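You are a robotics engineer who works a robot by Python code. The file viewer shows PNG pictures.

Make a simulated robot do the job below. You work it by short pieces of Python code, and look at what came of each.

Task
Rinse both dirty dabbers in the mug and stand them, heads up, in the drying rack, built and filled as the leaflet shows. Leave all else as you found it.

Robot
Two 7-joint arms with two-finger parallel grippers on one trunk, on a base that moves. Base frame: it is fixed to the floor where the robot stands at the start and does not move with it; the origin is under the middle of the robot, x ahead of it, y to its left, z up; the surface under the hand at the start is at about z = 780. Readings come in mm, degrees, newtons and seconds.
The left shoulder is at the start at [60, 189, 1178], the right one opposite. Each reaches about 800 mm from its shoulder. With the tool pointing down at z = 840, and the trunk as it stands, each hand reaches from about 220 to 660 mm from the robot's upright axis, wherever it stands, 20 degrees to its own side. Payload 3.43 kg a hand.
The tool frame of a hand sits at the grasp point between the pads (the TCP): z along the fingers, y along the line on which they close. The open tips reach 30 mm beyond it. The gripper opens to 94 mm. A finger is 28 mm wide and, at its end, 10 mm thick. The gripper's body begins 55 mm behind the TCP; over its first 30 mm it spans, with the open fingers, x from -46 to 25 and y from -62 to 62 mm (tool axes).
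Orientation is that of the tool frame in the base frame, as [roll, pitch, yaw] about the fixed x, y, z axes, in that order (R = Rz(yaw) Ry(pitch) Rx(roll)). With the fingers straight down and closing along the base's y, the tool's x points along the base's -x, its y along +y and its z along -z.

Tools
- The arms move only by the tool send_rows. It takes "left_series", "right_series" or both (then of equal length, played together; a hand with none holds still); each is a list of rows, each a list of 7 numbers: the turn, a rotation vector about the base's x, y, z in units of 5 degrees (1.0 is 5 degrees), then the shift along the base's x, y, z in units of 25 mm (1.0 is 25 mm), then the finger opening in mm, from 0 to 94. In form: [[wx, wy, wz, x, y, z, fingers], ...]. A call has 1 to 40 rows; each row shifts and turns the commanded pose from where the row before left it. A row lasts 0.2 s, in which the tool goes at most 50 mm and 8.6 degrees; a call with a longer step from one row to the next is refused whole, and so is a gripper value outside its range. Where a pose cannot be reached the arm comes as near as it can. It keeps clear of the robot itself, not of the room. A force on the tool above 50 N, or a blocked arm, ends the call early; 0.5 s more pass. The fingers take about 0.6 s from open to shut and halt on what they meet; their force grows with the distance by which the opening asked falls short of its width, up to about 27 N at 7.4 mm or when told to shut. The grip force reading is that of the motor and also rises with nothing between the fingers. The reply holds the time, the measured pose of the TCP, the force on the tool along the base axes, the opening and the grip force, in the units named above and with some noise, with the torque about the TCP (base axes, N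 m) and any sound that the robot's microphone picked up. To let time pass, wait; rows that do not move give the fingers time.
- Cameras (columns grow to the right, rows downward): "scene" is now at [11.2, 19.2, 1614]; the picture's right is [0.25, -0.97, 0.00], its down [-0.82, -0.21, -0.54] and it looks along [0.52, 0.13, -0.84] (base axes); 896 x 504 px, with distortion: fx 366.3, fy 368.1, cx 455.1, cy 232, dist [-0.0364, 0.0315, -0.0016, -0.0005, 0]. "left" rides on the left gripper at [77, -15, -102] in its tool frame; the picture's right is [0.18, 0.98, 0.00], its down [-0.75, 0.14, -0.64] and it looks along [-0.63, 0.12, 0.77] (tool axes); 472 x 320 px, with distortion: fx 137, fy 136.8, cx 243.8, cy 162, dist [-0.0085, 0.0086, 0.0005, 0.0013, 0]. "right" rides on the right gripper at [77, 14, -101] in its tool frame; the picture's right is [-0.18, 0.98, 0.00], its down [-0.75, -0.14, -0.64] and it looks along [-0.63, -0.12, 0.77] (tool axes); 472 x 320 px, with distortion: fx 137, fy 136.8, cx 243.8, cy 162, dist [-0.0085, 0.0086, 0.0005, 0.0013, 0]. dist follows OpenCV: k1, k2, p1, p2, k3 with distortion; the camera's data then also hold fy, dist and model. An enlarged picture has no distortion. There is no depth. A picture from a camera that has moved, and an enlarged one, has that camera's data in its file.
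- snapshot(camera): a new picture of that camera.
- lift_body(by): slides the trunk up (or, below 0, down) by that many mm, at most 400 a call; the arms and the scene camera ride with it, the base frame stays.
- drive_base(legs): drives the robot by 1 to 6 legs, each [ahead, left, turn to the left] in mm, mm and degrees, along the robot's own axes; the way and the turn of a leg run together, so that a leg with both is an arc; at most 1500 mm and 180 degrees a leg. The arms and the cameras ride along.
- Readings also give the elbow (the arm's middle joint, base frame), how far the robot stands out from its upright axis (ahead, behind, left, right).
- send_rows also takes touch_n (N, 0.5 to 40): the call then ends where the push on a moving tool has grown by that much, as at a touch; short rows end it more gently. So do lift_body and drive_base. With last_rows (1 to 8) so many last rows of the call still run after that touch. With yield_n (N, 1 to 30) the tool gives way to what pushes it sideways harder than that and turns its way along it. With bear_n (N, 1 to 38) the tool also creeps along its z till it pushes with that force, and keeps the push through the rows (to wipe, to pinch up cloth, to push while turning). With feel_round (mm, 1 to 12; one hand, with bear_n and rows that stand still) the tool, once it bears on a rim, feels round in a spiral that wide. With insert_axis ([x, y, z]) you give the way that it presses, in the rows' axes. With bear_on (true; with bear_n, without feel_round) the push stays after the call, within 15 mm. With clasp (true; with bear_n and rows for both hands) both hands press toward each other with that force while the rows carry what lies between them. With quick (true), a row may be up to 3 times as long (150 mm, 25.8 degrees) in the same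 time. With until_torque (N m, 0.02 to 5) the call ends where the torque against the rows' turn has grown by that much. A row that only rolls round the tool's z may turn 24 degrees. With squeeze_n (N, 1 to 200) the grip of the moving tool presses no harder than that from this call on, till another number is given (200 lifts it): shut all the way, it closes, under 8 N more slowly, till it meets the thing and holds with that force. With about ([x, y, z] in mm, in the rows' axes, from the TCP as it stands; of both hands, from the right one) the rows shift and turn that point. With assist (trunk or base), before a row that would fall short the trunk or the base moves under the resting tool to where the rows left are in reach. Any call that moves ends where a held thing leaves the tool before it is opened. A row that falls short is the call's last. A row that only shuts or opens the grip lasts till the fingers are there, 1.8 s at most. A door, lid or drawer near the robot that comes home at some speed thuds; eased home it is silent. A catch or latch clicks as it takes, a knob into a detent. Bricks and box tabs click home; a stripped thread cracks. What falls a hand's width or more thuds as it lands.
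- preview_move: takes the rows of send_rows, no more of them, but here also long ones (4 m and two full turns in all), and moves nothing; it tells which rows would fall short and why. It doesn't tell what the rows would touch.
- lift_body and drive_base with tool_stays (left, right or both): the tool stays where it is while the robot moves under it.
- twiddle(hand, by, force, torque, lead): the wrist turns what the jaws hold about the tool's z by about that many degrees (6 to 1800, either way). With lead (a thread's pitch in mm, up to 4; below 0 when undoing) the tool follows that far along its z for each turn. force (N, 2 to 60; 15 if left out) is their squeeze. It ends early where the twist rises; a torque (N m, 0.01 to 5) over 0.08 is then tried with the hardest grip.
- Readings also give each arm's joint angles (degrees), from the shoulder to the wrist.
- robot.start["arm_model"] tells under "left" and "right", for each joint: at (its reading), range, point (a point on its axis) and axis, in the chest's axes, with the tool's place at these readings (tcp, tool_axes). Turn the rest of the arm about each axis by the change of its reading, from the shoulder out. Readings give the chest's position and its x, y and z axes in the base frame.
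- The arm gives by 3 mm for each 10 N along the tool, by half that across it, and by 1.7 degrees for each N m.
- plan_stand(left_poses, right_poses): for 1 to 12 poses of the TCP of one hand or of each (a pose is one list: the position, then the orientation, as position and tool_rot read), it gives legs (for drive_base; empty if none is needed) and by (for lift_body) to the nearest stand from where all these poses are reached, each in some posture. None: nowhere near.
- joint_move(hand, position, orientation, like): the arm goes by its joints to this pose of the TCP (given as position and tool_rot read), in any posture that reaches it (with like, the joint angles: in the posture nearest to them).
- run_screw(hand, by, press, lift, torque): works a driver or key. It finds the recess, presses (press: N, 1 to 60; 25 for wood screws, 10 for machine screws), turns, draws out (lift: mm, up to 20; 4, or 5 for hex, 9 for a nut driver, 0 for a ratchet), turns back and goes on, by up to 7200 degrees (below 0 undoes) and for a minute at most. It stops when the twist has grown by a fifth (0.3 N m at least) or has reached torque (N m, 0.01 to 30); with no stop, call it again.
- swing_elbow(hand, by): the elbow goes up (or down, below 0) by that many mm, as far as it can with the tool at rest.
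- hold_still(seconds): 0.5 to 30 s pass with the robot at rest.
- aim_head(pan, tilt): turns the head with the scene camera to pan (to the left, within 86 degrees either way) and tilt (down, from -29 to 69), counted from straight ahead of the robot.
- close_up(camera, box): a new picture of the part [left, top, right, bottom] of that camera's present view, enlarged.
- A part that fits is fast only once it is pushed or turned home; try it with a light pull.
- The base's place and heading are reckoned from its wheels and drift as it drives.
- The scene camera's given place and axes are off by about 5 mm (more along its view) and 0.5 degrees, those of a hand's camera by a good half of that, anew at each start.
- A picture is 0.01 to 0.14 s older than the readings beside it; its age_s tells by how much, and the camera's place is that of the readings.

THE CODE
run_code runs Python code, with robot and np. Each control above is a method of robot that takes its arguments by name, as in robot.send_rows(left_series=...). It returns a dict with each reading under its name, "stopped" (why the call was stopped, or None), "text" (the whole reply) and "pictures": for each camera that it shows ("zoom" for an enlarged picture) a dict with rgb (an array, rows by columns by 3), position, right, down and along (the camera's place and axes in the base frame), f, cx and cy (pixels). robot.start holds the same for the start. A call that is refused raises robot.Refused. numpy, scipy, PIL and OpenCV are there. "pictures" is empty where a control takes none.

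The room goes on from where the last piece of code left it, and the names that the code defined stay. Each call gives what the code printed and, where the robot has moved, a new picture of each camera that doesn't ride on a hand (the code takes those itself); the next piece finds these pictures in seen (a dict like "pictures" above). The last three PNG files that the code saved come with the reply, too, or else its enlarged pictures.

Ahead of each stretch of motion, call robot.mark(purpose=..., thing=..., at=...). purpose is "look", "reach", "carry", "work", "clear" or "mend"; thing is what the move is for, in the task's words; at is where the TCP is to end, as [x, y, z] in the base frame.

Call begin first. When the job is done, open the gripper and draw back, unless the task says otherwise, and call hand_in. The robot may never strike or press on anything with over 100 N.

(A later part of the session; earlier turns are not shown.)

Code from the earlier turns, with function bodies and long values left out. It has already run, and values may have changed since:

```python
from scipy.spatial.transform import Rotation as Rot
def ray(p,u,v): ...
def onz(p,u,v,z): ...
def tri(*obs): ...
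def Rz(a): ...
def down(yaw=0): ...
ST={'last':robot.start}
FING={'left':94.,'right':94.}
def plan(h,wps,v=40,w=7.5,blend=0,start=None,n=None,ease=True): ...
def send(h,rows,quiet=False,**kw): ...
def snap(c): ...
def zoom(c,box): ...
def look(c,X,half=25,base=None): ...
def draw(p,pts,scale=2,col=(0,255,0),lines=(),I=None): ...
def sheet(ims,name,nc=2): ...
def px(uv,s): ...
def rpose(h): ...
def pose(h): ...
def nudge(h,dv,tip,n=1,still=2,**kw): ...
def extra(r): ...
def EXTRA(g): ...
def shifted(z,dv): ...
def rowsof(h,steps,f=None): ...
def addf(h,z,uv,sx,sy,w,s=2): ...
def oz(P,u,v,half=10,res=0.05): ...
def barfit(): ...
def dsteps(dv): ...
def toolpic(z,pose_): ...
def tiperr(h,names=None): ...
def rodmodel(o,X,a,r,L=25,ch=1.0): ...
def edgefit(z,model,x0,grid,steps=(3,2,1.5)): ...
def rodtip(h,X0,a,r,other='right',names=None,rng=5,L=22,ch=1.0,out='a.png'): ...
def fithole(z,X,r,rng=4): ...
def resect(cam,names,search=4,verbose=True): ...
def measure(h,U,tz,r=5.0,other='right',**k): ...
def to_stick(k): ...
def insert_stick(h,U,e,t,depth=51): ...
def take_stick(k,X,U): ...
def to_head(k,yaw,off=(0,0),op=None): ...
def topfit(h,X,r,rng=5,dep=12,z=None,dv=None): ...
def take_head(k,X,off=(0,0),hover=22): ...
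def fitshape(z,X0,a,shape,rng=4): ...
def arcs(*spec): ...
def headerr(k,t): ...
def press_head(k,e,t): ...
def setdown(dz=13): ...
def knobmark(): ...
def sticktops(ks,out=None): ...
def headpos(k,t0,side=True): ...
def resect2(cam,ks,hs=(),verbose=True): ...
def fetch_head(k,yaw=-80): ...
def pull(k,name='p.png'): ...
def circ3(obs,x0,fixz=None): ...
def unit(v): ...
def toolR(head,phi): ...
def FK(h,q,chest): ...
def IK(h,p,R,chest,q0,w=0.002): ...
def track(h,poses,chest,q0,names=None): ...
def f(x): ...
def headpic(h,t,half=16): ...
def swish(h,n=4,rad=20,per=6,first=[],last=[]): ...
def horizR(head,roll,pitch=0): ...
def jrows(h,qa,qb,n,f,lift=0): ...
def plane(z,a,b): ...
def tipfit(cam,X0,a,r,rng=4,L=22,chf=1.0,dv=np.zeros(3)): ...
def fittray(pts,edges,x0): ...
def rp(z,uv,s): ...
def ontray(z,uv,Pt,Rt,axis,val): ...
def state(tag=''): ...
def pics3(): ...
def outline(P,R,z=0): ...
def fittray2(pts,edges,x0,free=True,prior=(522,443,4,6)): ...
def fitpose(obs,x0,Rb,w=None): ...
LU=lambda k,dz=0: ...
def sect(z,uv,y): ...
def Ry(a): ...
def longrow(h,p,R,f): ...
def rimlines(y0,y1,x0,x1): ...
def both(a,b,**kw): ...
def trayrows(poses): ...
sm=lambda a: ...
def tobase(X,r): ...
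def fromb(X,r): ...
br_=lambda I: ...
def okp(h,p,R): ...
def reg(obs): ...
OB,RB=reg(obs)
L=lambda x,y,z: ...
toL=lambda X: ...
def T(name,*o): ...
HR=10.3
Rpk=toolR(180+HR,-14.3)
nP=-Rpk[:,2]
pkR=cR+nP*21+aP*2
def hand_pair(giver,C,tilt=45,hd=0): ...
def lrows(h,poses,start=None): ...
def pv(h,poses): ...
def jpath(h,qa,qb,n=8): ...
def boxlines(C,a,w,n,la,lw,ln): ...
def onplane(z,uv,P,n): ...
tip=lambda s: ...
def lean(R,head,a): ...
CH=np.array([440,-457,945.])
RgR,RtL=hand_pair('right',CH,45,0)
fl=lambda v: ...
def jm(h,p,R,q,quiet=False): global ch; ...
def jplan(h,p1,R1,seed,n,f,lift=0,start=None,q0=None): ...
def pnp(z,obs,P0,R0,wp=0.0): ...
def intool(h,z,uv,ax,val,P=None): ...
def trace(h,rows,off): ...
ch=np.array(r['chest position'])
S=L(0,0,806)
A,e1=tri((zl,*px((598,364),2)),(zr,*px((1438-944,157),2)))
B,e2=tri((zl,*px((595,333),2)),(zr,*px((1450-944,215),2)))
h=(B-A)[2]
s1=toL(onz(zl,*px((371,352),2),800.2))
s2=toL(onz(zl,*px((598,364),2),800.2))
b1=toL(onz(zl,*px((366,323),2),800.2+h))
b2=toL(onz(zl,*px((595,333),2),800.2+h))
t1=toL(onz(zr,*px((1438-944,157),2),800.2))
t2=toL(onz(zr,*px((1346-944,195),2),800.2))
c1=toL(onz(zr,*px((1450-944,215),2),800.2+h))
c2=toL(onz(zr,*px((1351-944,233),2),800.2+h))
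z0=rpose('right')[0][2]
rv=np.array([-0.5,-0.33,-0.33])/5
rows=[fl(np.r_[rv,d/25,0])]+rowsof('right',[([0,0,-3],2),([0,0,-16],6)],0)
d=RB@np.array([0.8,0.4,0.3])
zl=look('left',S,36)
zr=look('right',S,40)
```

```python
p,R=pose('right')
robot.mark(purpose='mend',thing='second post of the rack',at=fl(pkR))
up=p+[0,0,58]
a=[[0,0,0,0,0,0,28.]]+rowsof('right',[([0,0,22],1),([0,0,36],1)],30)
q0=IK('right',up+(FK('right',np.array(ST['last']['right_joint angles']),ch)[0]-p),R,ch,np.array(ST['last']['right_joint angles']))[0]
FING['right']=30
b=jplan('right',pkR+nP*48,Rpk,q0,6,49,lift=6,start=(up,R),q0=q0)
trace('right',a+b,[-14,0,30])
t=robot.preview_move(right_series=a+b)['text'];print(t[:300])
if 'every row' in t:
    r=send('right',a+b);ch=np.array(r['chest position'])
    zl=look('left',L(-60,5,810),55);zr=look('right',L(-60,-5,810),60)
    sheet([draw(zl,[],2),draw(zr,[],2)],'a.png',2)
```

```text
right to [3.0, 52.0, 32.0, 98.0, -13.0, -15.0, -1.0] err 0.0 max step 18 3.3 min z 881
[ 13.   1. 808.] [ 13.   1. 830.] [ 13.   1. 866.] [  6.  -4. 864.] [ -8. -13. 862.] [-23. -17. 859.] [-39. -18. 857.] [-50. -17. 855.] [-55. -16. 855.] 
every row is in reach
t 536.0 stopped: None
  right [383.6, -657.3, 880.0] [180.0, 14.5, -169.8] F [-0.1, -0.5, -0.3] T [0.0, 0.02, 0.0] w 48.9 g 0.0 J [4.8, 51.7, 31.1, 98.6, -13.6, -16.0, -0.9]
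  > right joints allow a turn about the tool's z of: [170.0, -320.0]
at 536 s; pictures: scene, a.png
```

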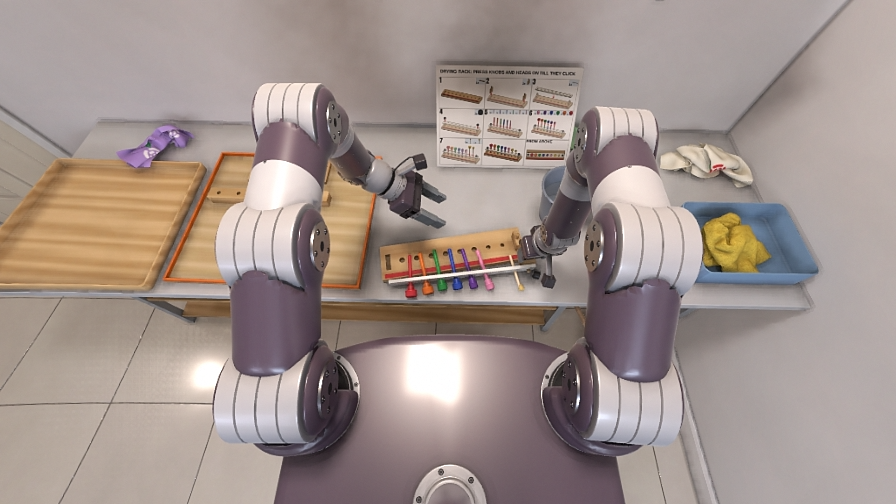

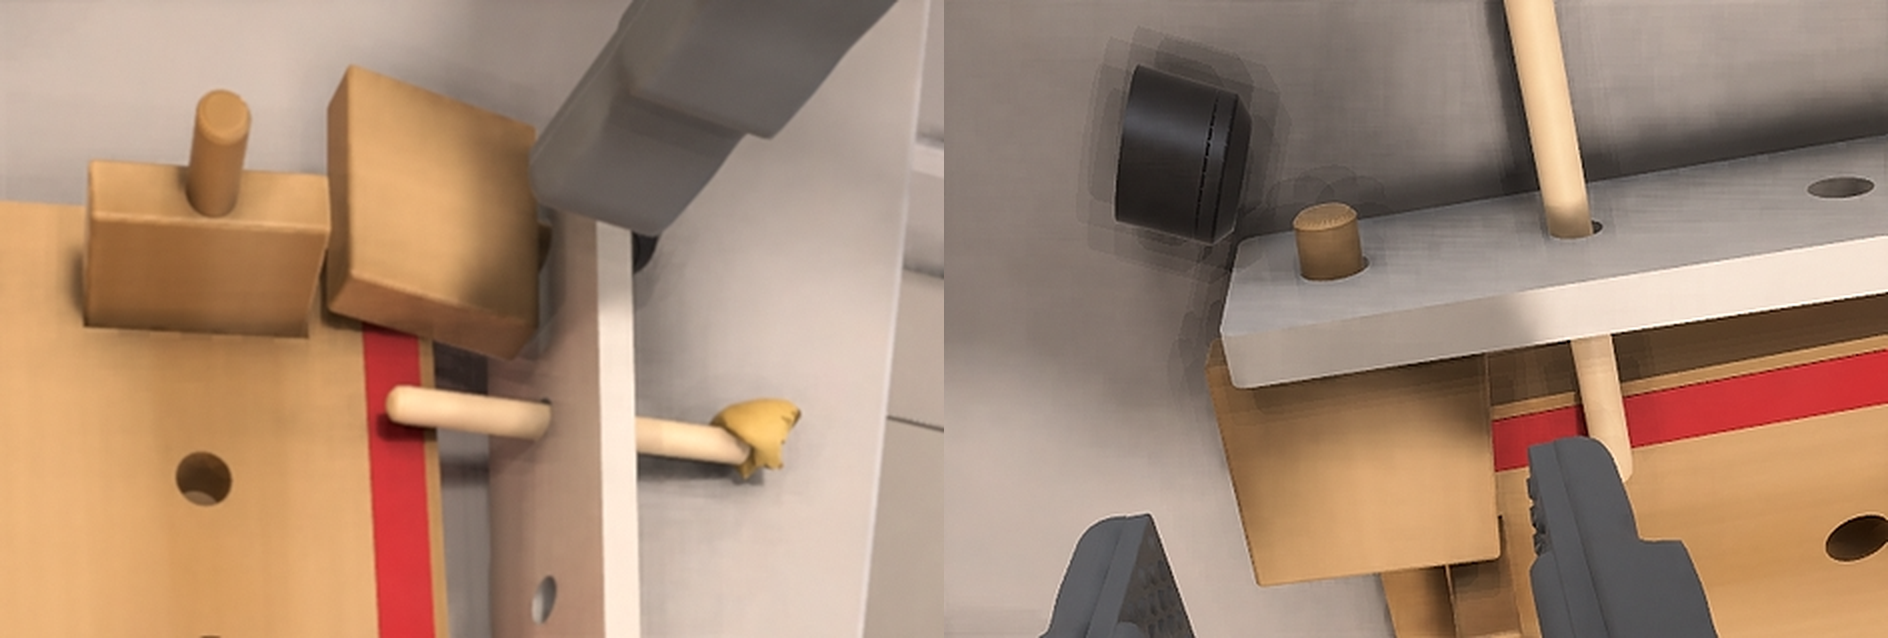

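```python
dl=resect('left',['B6','B7','B8']);dr=resect('right',['B6','B7','B8'])
zl2=shifted(zl,dl);zr2=shifted(zr,dr)
o=lambda uv:(uv[0]-944,uv[1])
ro=T('rear outer',(zl2,(351,65),2),(zr2,o((1258,585)),2));ri=T('rear inner',(zl2,(348,282),2),(zr2,o((1499,557)),2))
fo=T('front outer',(zl2,(535,127),2),(zr2,o((1207,366)),2))
print('front inner',toL(onplane(zl2,px((534,325),2),ri,RB[:,1])),'rear inner bottom',toL(onplane(zl2,px((328,310),2),ri,RB[:,1])))
T('dab end',(zl2,(392,404),2),(zr2,o((1614,474)),2))
zs=look('scene',L(-75,50,810),70);draw(zs,[],1.8).save('b.png')
for nm,uv,zz in [('bar top rear end',(1237,388),821.5),('bar top front end',(1221,334),819.5),('bar top rear',(1880,292),821.5),('bar top front',(1880,238),819.5),('bar bot front end',(1240,240),780.5),('bar bot front',(1880,137),780.5),('knob',(1180,155),791),('peg tip',(1325,214),799)]: print(nm,toL(onz(zr2,*px(o(uv),2),zz)))
for nm,uv in [('bar top rear',(602,420)),('bar top front',(636,420))]: print(nm,toL(onz(zl2,*px(uv,2),821)))
```

```text
resect left ['B6', 'B7', 'B8'] [1.94, 1.8, -0.45, 0.02, -0.02, 0.01] maxres 1.9
 resect right ['B7'] [-0.65, -0.03, -0.67, -0.0, 0.01, 0.0] maxres 0.7
rear outer [-31.9 -40.5 816.5] [0.0, 0.0]
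rear inner [-28.8   5.  816.1] [0.5, 0.5]
front outer [-73.5 -38.  807.1] [0.2, 0.2]
front inner [-70.94   5.03 805.93] rear inner bottom [-26.7    5.03 807.09]
dab end [-38.2  26.9 810.3] [0.0, 0.0]
bar top rear end [-78.73 -30.94 821.5 ]
bar top front end [-86.86 -31.06 819.5 ]
bar top rear [-74.36  63.01 821.5 ]
bar top front [-81.7   62.35 819.5 ]
bar bot front end [-78.66 -31.35 780.5 ]
bar bot front [-73.7   75.73 780.5 ]
knob [-99.59 -34.59 791.  ]
peg tip [-90.2  -14.29 799.  ]
bar top rear [-78.2   35.51 821.  ]
bar top front [-85.34  35.19 821.  ]
at 536 s; pictures: b.png
```

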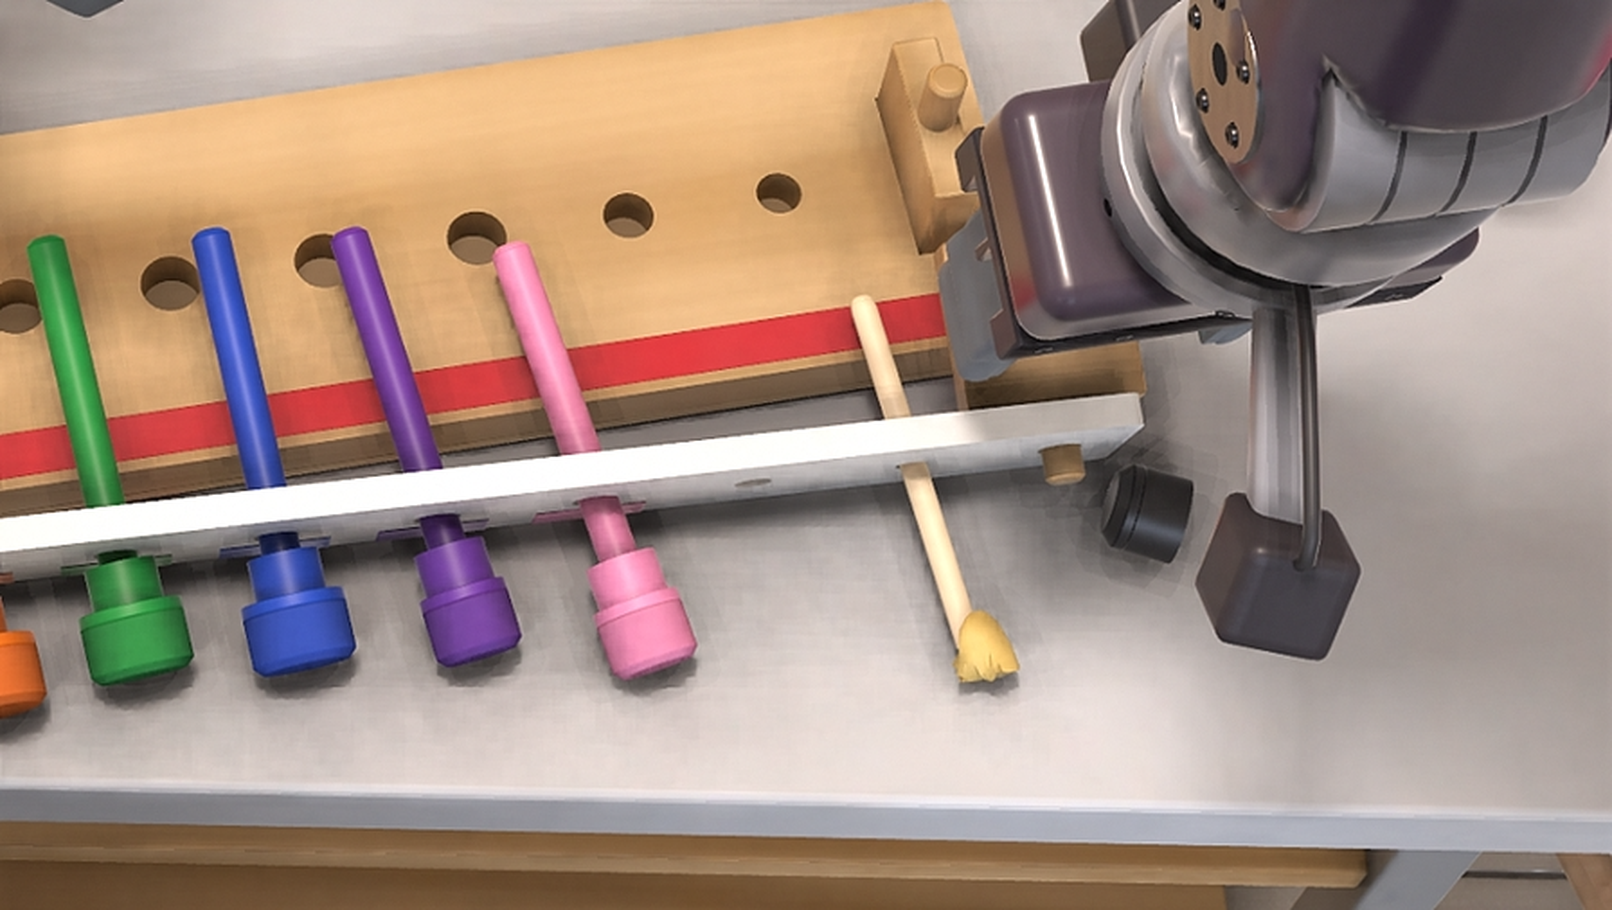

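```python
Rpk2=toolR(180+HR-3.4,-13.2);n2=-Rpk2[:,2];a2=Rpk2[:,0]
c2=(ro+ri)/2+a2*21.3;print(toL(c2))
pk2=c2-dr+n2*21+a2*2
def barframe(yaw,lean_):
    Q=Rz(HR+yaw)@Rot.from_rotvec(np.radians([0,-lean_,0])).as_matrix();return Q   # cols: normal(back), along(left), up
Qb=barframe(-2.9,11)
zt=-(Qb[:,2]+Qb[:,1])/2**.5;xt=(Qb[:,2]-Qb[:,1])/2**.5;Rpin=np.stack([xt,np.cross(zt,xt),zt],1)
Ptip=L(-79,53,821)-Qb[:,2]*9
ppin=Ptip-zt*30-dl*0.5
wl=[(ppin-zt*45+[0,0,15],Rpin,28),(ppin-zt*25,Rpin,28)]
wr=[(pk2+n2*16,Rpk2,49)]
a=plan('left',wl,35,6,0.6);b=plan('right',wr,35,6,0.6,n=len(a))
t=robot.preview_move(left_series=a+rowsof('left',[(zt*25,1)]),right_series=b+rowsof('right',[(-n2*16,1)]))['text'];print(t[:400])
trace('left',a,[-14,0,30])
if 'every row' in t:
    robot.mark(purpose='mend',thing='white bar and second post',at=fl(ppin))
    r=both(a,b);ch=np.array(r['chest position'])
    zl=look('left',Ptip,45);zr=look('right',c2,50)
    pr,Rr=pose('right')
    sheet([draw(zl,[],2),draw(zr,[],2,lines=boxlines(c2-dr,a2,Rpk2[:,1],n2,21.3,22.6,12))],'a.png',2)
```

```text
[-51.02 -16.49 811.45]
every row is in reach
[ 15. 199. 955.] [ -1. 181. 937.] [-17. 164. 919.] [-33. 146. 902.] [-49. 128. 884.] [-65. 111. 866.] [-77.  94. 846.] [-79.  84. 828.] [-78.  80. 820.] 
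t 538.1 stopped: None
  left [354.7, -551.9, 849.4] [-164.5, -43.8, -93.4] F [-0.6, 0.2, 0.2] T [0.01, 0.01, 0.01] w 28.3 g 0.1 J [-27.0, 67.3, 34.0, 79.2, 135.2, 46.5, -16.3]
  right [396.3, -655.3, 846.6] [179.9, 13.4, -173.2] F [-0.1, 0.5, 0.1] T [0.02, 0.0, 0.03] w 48.9 g 0.0 J [3.4, 59.0, 30.0, 90.9, -9.6, -13.5, 0.0]
  > left joints allow a turn about the tool's z of: [190.0, -190.0]
  > right joints allow a turn about the tool's z of: [170.0, -320.0]
at 538 s; pictures: scene, a.png
```

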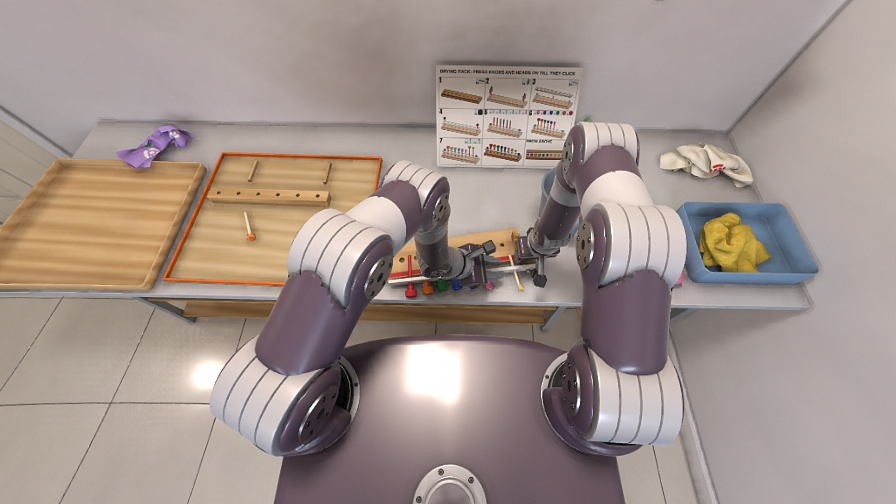

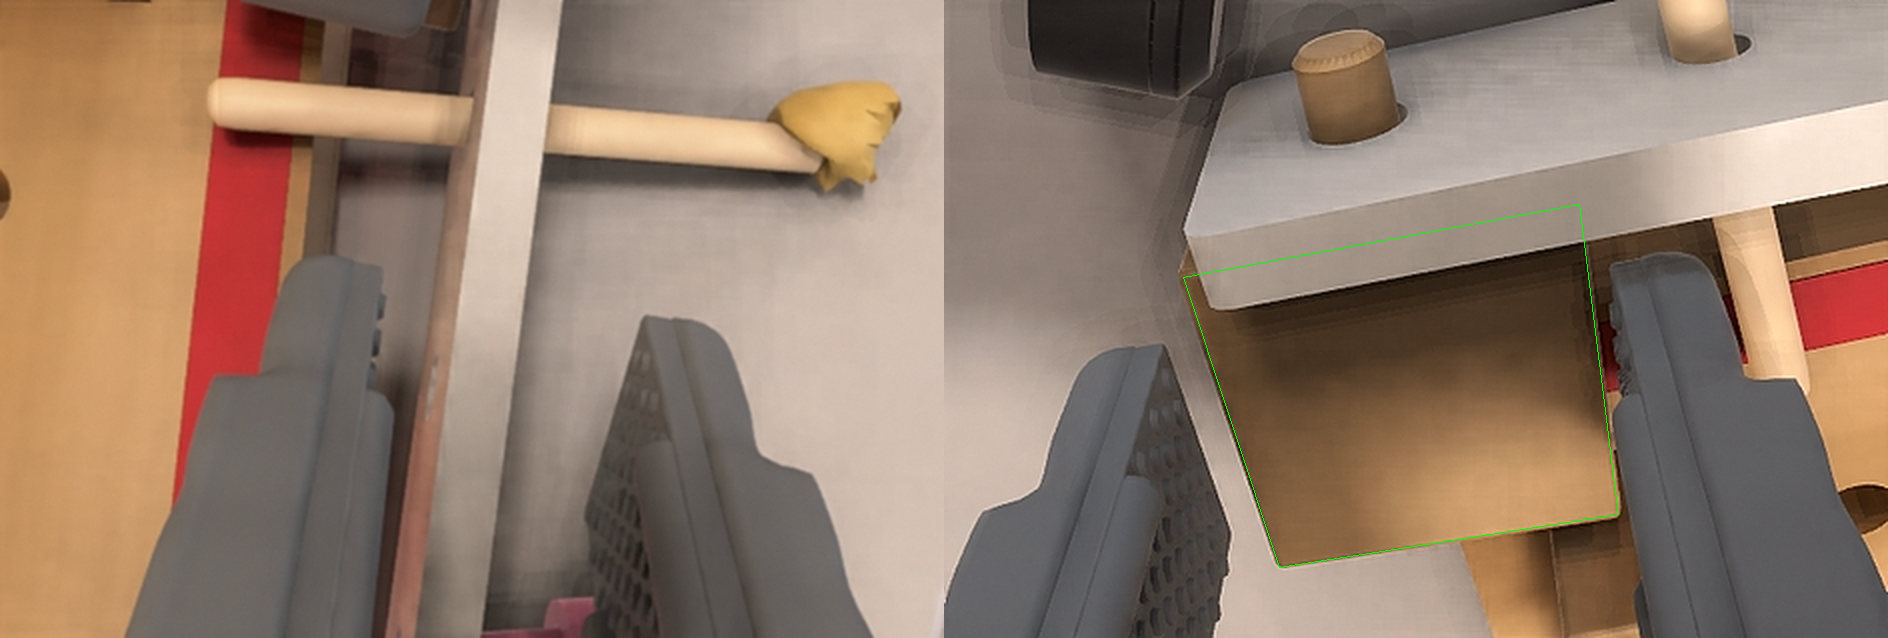

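```python
pl,Rl=pose('left');pr,Rr=pose('right')
Pt=L(-79,53,820.5)-dl*0.5
ys=[]
for uv in [(457,300),(523,300),(428,580),(490,580)]:
    X=onplane(zl,px(uv,2),Pt,Qb[:,2]);t=Rl.T@(X-pl);print(t);ys.append(t[1])
dyl=np.mean(ys)
t=Rr.T@(c2-dr-pr);print(t,dyl)
dL=Rl@np.array([0,dyl,25]);dR=Rr@(t-np.array([-2,0,21]))
a=rowsof('left',[(Rl@np.array([0,dyl,12]),1),(Rl[:,2]*13,3)],24);b=rowsof('right',[(dR,4)],49)
r=both(a,b,touch_n=5)
if r['stopped'] is None:
    r=both([[0,0,0,0,0,0,0.]],[[0,0,0,0,0,0,0.]],squeeze_n=15)
zl=look('left',Ptip,45);zr=look('right',c2,50)
sheet([draw(zl,[],2),draw(zr,[],2)],'a.png',2)
```

```text
[ 4.15 -5.24 45.66]
[ 5.23  3.03 46.71]
[-21.03  -3.98  20.59]
[-20.21   3.63  21.38]
[-3.19  0.24 36.97] -0.6387845319506534
t 539.8 stopped: None
  left [361.2, -568.8, 833.7] [-164.6, -43.8, -93.4] F [-0.9, 0.5, 0.5] T [0.01, 0.01, 0.02] w 24.3 g 0.0 J [-28.9, 72.0, 31.6, 74.1, 135.2, 44.4, -13.5]
  right [400.4, -654.2, 832.1] [179.8, 13.4, -173.2] F [-1.1, 0.5, 2.8] T [0.09, 0.0, 0.02] w 48.8 g 0.4 J [3.4, 62.3, 29.5, 88.0, -10.3, -13.3, 0.7]
  > left joints allow a turn about the tool's z of: [190.0, -190.0]
  > right joints allow a turn about the tool's z of: [170.0, -320.0]
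t 541.1 stopped: None
  left [362.6, -569.2, 834.0] [-164.7, -43.9, -93.4] F [-0.7, -1.2, 2.4] T [0.03, 0.02, 0.03] w 11.4 g 12.3 J [-28.9, 72.1, 31.5, 74.0, 134.8, 44.2, -13.1]
  right [399.5, -654.3, 830.8] [179.8, 13.5, -173.5] F [2.7, 1.1, 2.3] T [0.12, -0.02, -0.06] w 45.2 g 13.4 J [3.3, 62.3, 29.5, 87.8, -9.9, -13.2, 0.8]
  > left joints allow a turn about the tool's z of: [190.0, -190.0]
  > right joints allow a turn about the tool's z of: [170.0, -320.0]
at 541 s; pictures: scene, a.png
```

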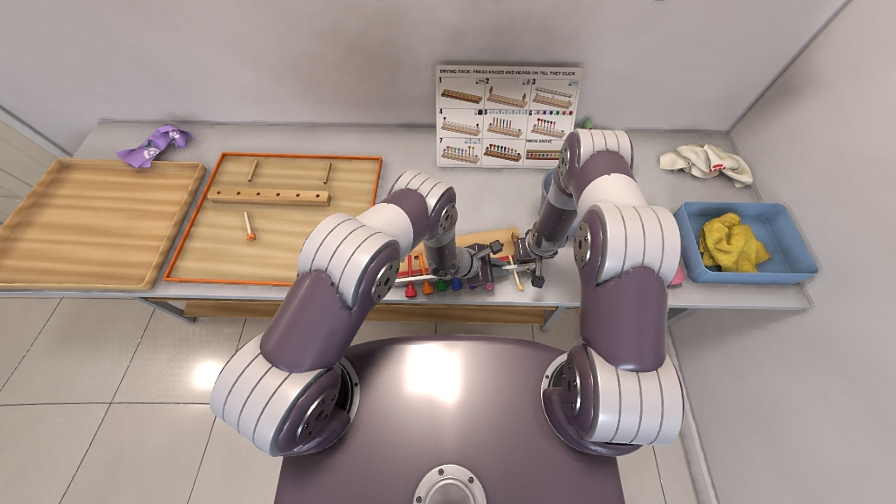

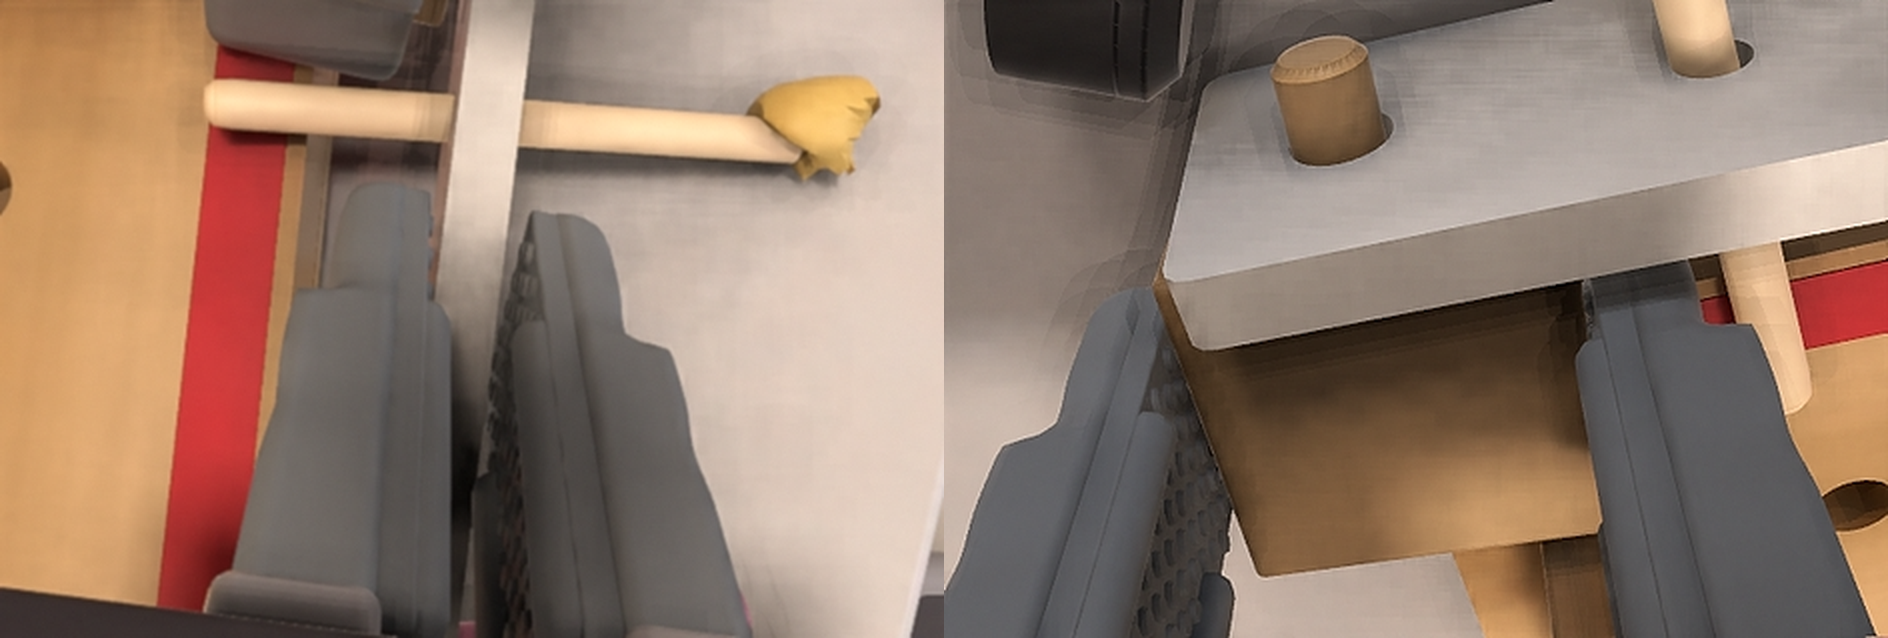

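```python
def rws(rv,d,n,f=0): return [fl(np.r_[np.array(rv)/5/n,np.array(d)/25/n,f])]*n
a=rws([0,0,-0.8],RB@np.array([-4,7.5,0.7]),2)+rws([0,0,-2.6],RB@np.array([-14.5,0.5,0]),5)
b=rws([0,0,-0.3],RB@np.array([1,7.5,2.0]),2)+rws([0,0,-1.0],RB@np.array([0.5,1.0,4.6]),5)
r=both(a,b,touch_n=7)
zl=look('left',L(-75,20,805),55);zr=look('right',c2+[-15,0,0],55)
sheet([draw(zl,[],2),draw(zr,[],2)],'a.png',2)
```

```text
t 543.3 stopped: stopped in row 7 (left hand): the force on the tool changed by as much as was asked; the commanded pose now lies on the row's line, as far along as the tool got
  left [345.1, -563.5, 835.7] [-164.3, -43.9, -96.4] F [-1.9, -0.8, 4.7] T [0.07, 0.03, 0.06] w 7.9 g 14.6 J [-28.5, 70.4, 33.6, 76.1, 133.8, 46.3, -16.1]
  right [400.6, -643.9, 838.6] [180.0, 13.4, -174.2] F [0.1, -0.5, 0.2] T [0.0, 0.02, 0.0] w 45.2 g 12.7 J [1.5, 60.9, 30.1, 88.5, -6.5, -13.1, -0.1]
  > left joints allow a turn about the tool's z of: [190.0, -190.0]
  > right joints allow a turn about the tool's z of: [170.0, -330.0]
  > stopped in row 7 (left hand): the force on the tool changed by as much as was asked; the commanded pose now lies on the row's line, as far along as the tool got
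at 544 s; pictures: scene, a.png
```

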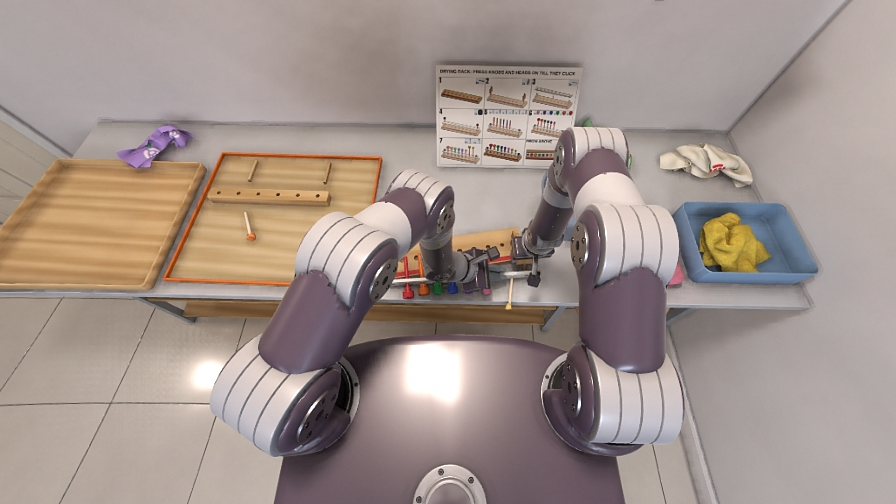

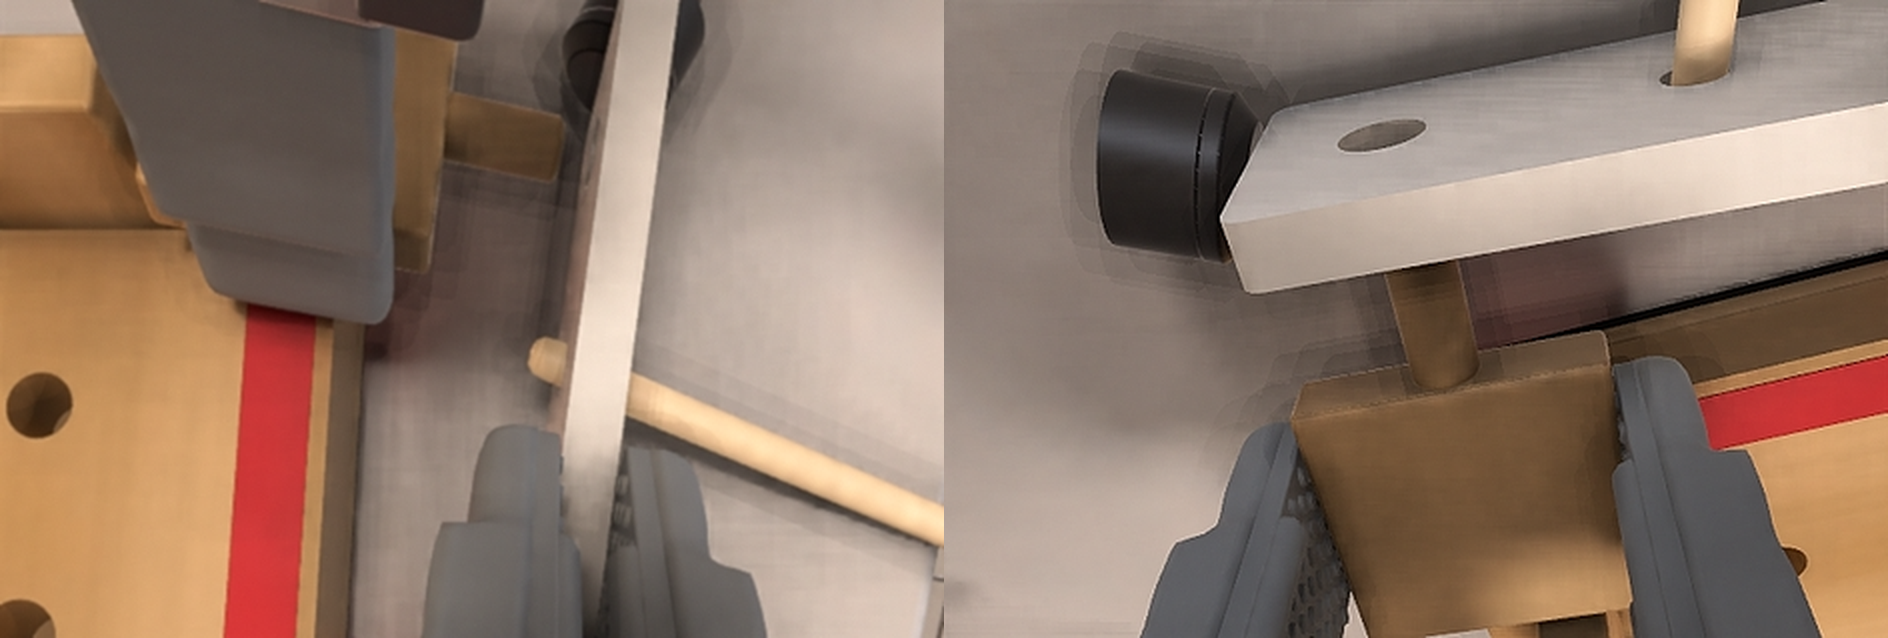

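```python
zs=zoom('scene',[460,250,560,320]);br=snap('right');bl=snap('left')
draw(zs,[],1.6).save('a.png');sheet([draw(bl,[],2),draw(br,[],2)],'b.png',2)
```

```text
at 544 s; pictures: a.png, b.png
```

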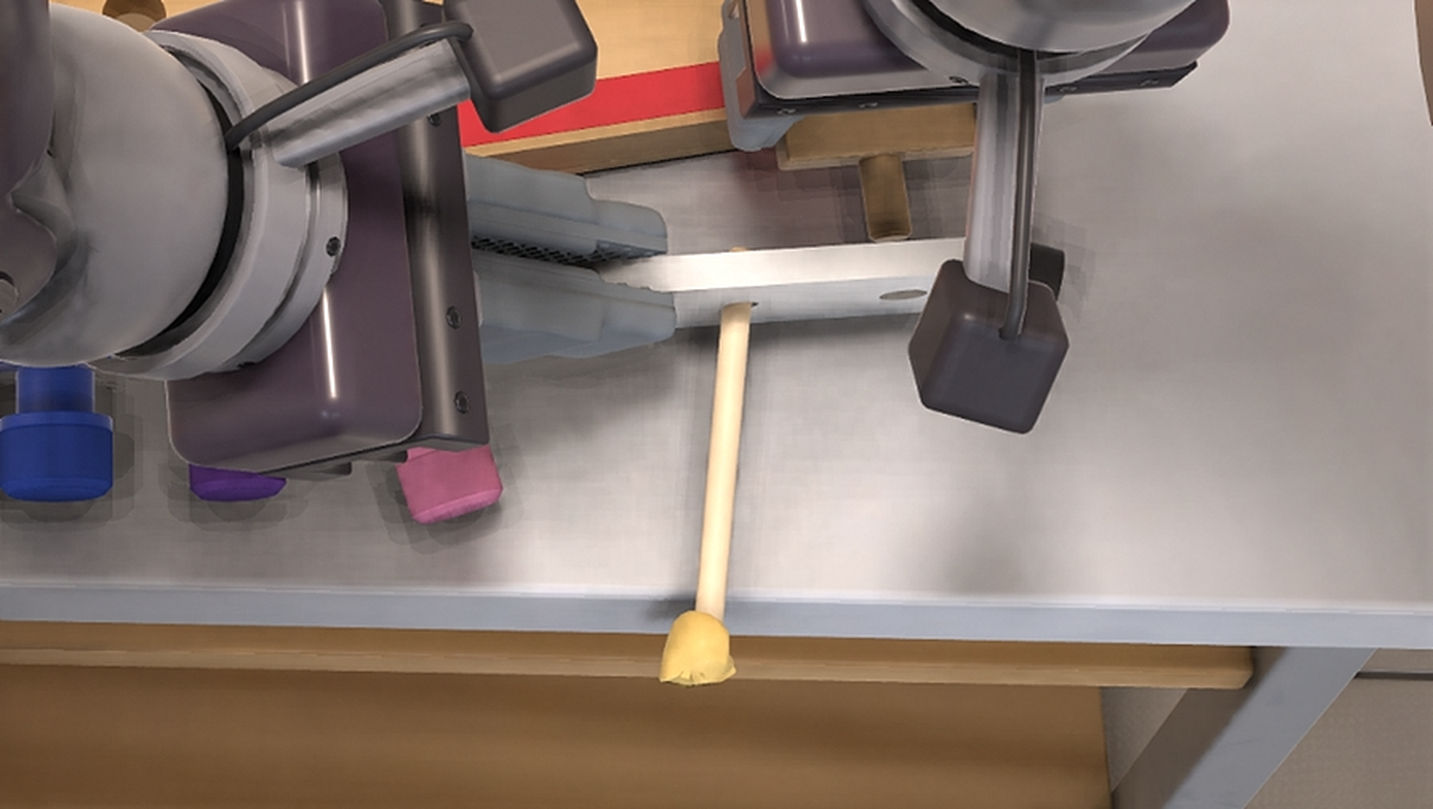

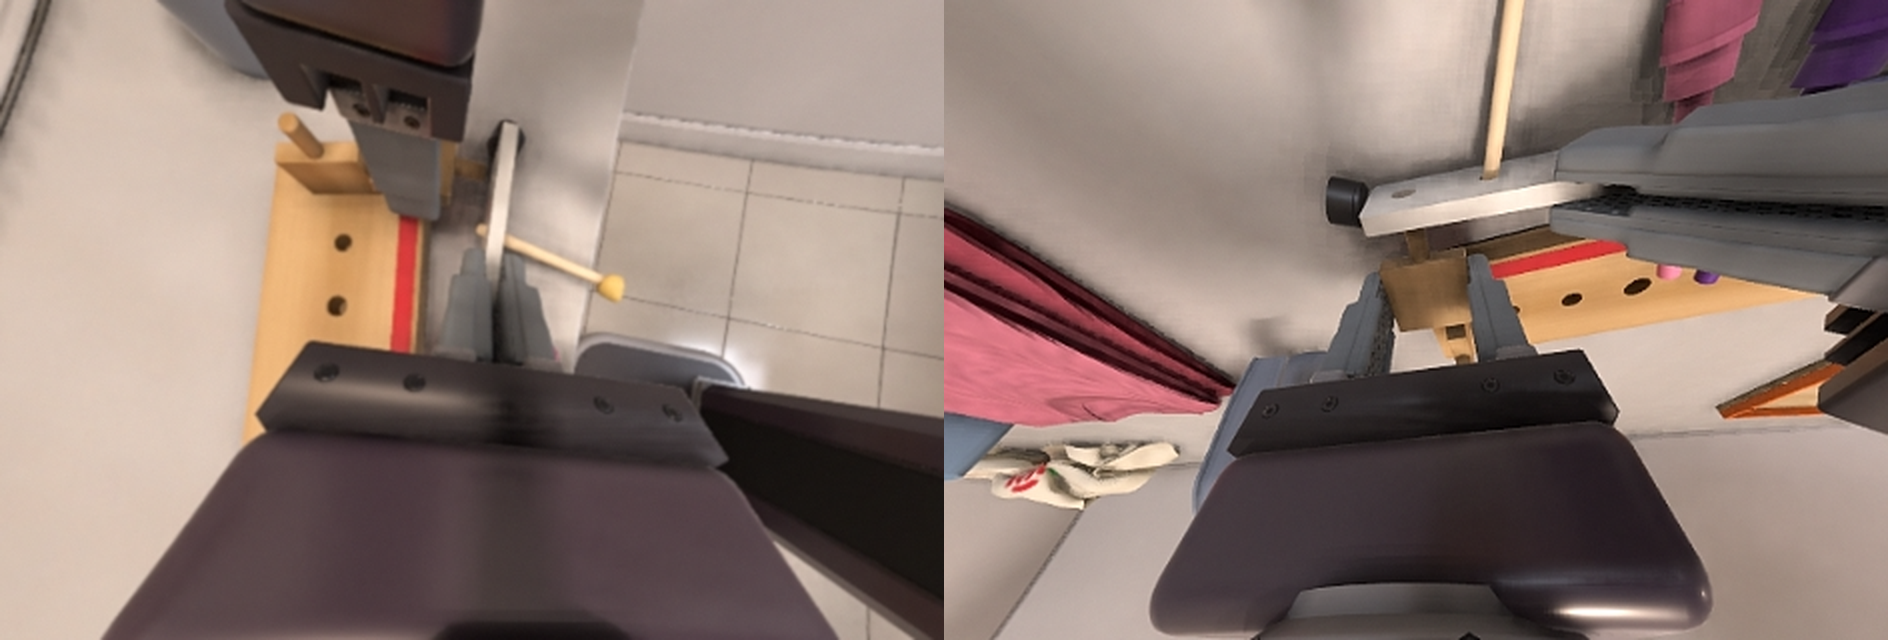

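```python
pl,Rl=pose('left')
robot.mark(purpose='mend',thing='second post of the rack',at=fl(CH-RgR[:,2]*27))
a=rws([0,0,0],[0,0,1.0],1,0)+rws([0,0,0],[0,0,0],1,13)+rws([0,0,0],[0,0,0],1,24)+rws([0,0,0],-Rl[:,2]*14,1,26)+rws([0,0,0],-Rl[:,2]*36+[0,0,8],2,28)
b=rws([0,0,0],[0,0,8],1)+rws([0,0,0],[0,0,52],5)
r=both(a,b);ch=np.array(r['chest position'])
zs=zoom('scene',[380,220,580,335])
```

```text
t 545.9 stopped: None
  left [336.4, -526.8, 877.7] [-164.6, -43.9, -96.2] F [0.3, -0.3, 0.3] T [0.0, 0.0, -0.01] w 28.1 g 0.1 J [-23.3, 59.6, 37.9, 86.6, 131.2, 48.7, -19.9]
  right [400.2, -646.2, 898.8] [180.0, 13.4, -174.2] F [-0.5, 0.9, 0.5] T [0.0, 0.01, -0.02] w 45.2 g 13.0 J [1.6, 49.6, 29.8, 97.4, -8.3, -10.4, 1.6]
  > left joints allow a turn about the tool's z of: [180.0, -190.0]
  > right joints allow a turn about the tool's z of: [170.0, -330.0]
at 546 s; pictures: scene, 2580_zoom.png
```

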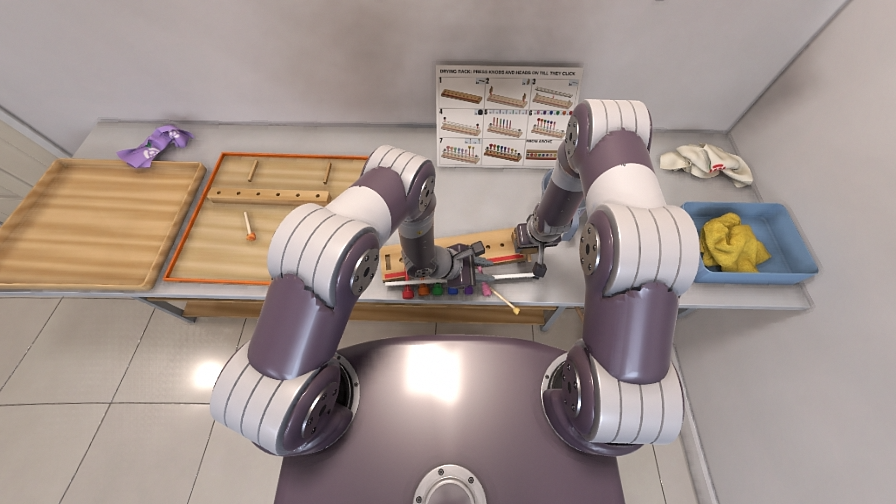

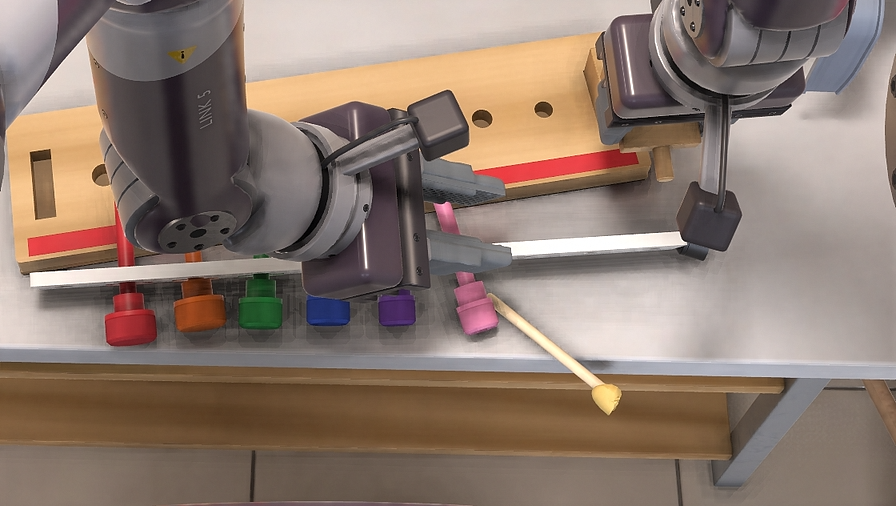

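```python
zs=zoom('scene',[465,275,545,325]);bl=snap('left')
zl=look('left',np.array([290,-590,785.]),70,bl)
draw(zs,[],1.6).save('a.png');sheet([draw(bl,[],2),draw(zl,[],2)],'b.png',2)
```

```text
at 546 s; pictures: a.png, b.png
```

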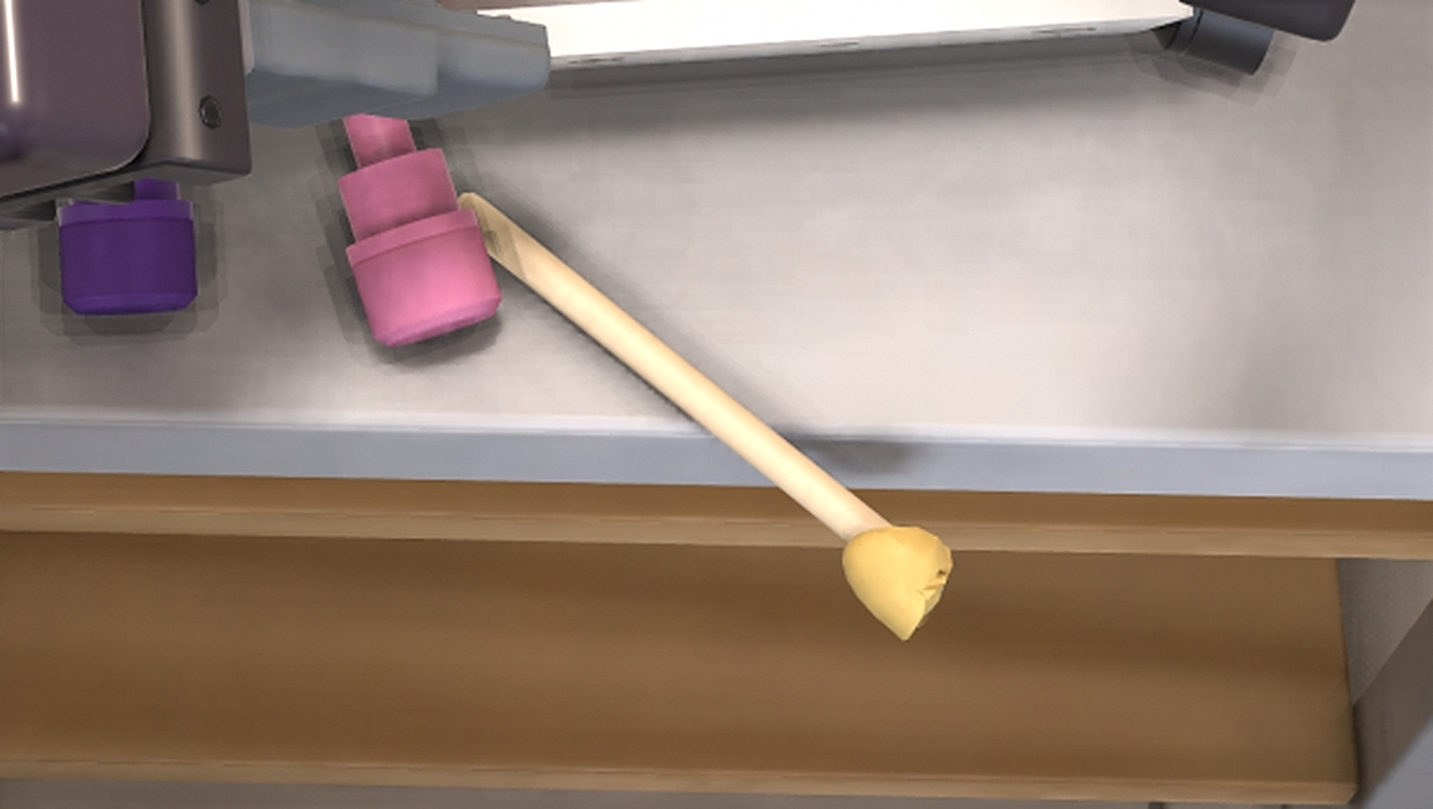

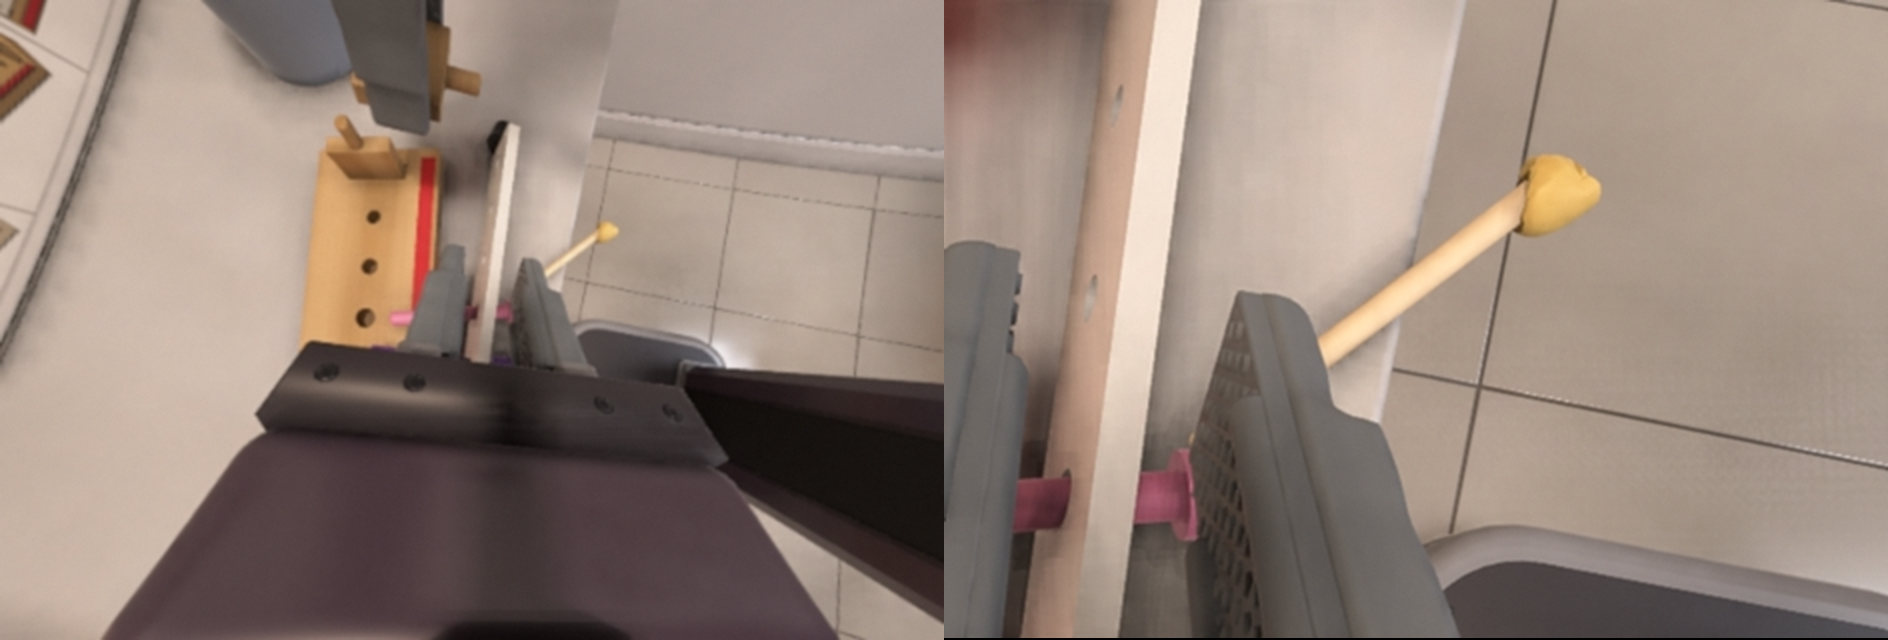

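```python
Fo,e=tri((zs,*px((897,580),1.6)),(zl,*px((1557-944,195),2)));print('foam',Fo,e)
Nk,e=tri((zs,*px((864,528),1.6)),(zl,*px((1520-944,205),2)));print('neck',Nk,e)
def planeof(z,a,b):
    o,d1=ray(z,*a);o,d2=ray(z,*b);n=unit(np.cross(d1,d2));return o,n
o2,n2_=planeof(zl,px((1520-944,205),2),px((1326-944,348),2))
for uv in [(468,206),(740,432),(864,528)]: print(onplane(zs,px(uv,1.6),o2,n2_),onz(zs,*px(uv,1.6),783.3))
print('edge',onz(zs,*px((700,433),1.6),780),onz(zs,*px((100,422),1.6),780))
print('pink',onz(zs,*px((425,280),1.6),791))
```

```text
foam [ 264.07 -619.87  784.74] [0.8, 0.8]
neck [ 271.77 -614.82  787.42] [1.0, 1.0]
[ 329.21 -553.34  776.91] [ 326.7  -552.71  783.3 ]
[ 291.25 -596.78  775.12] [ 288.39 -595.59  783.3 ]
[ 274.13 -615.43  778.66] [ 272.59 -614.66  783.3 ]
edge [ 289.28 -589.54  780.  ] [ 289.68 -491.74  780.  ]
pink [ 310.75 -544.49  791.  ]
at 546 s; pictures: none, as the robot has not moved
```

```python
E0=np.array([326.7,-552.7,783.3]);ad=unit(np.array([272.4,-614.7,783.3])-E0);hd=np.degrees(np.arctan2(ad[1],ad[0]));print(hd)
Rd=toolR(hd,0);g=E0+ad*50-dl*np.array([.5,.5,0]);pg=np.array([g[0],g[1],810.5])
pl,Rl=pose('left');pr,Rr=pose('right')
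Rmid=Rot.from_rotvec(Rot.from_matrix(Rd@Rl.T).as_rotvec()*0.93).as_matrix()@Rl
a=plan('left',[(pg+[0,0,30],Rmid,44),(pg,Rd,44)],40,8.3,0.3,n=9,ease=False)
a=a+[[0,0,0,0,0,0,44.]]
b=plan('right',[(pr+[75,10,30],Rr,0)],40,8,0,n=4,ease=False);b=b+[[0.]*7]*(len(a)-len(b))
trace('left',a,[0,0,30]);A=np.array(a);print(np.linalg.norm(A[:,:3],axis=1)*5,np.linalg.norm(A[:,3:6],axis=1)*25)
t=robot.preview_move(left_series=a,right_series=b)['text'];print(t[:500])
```

```text
-131.21208463404975
[-105.   93.  850.] [-112.   88.  844.] [-120.   83.  838.] [-127.   79.  832.] [-133.   75.  826.] [-140.   71.  821.] [-146.   67.  816.] [-152.   63.  810.] [-153.   64.  780.] [-153.   64.  780.] 
[6.99 6.99 6.99 6.99 6.99 6.99 6.99 6.99 5.04 0.  ] [10.48 10.48 10.48 10.48 10.48 10.48 10.48 10.81 29.01  0.  ]
every row is in reach
at 546 s; pictures: scene
```

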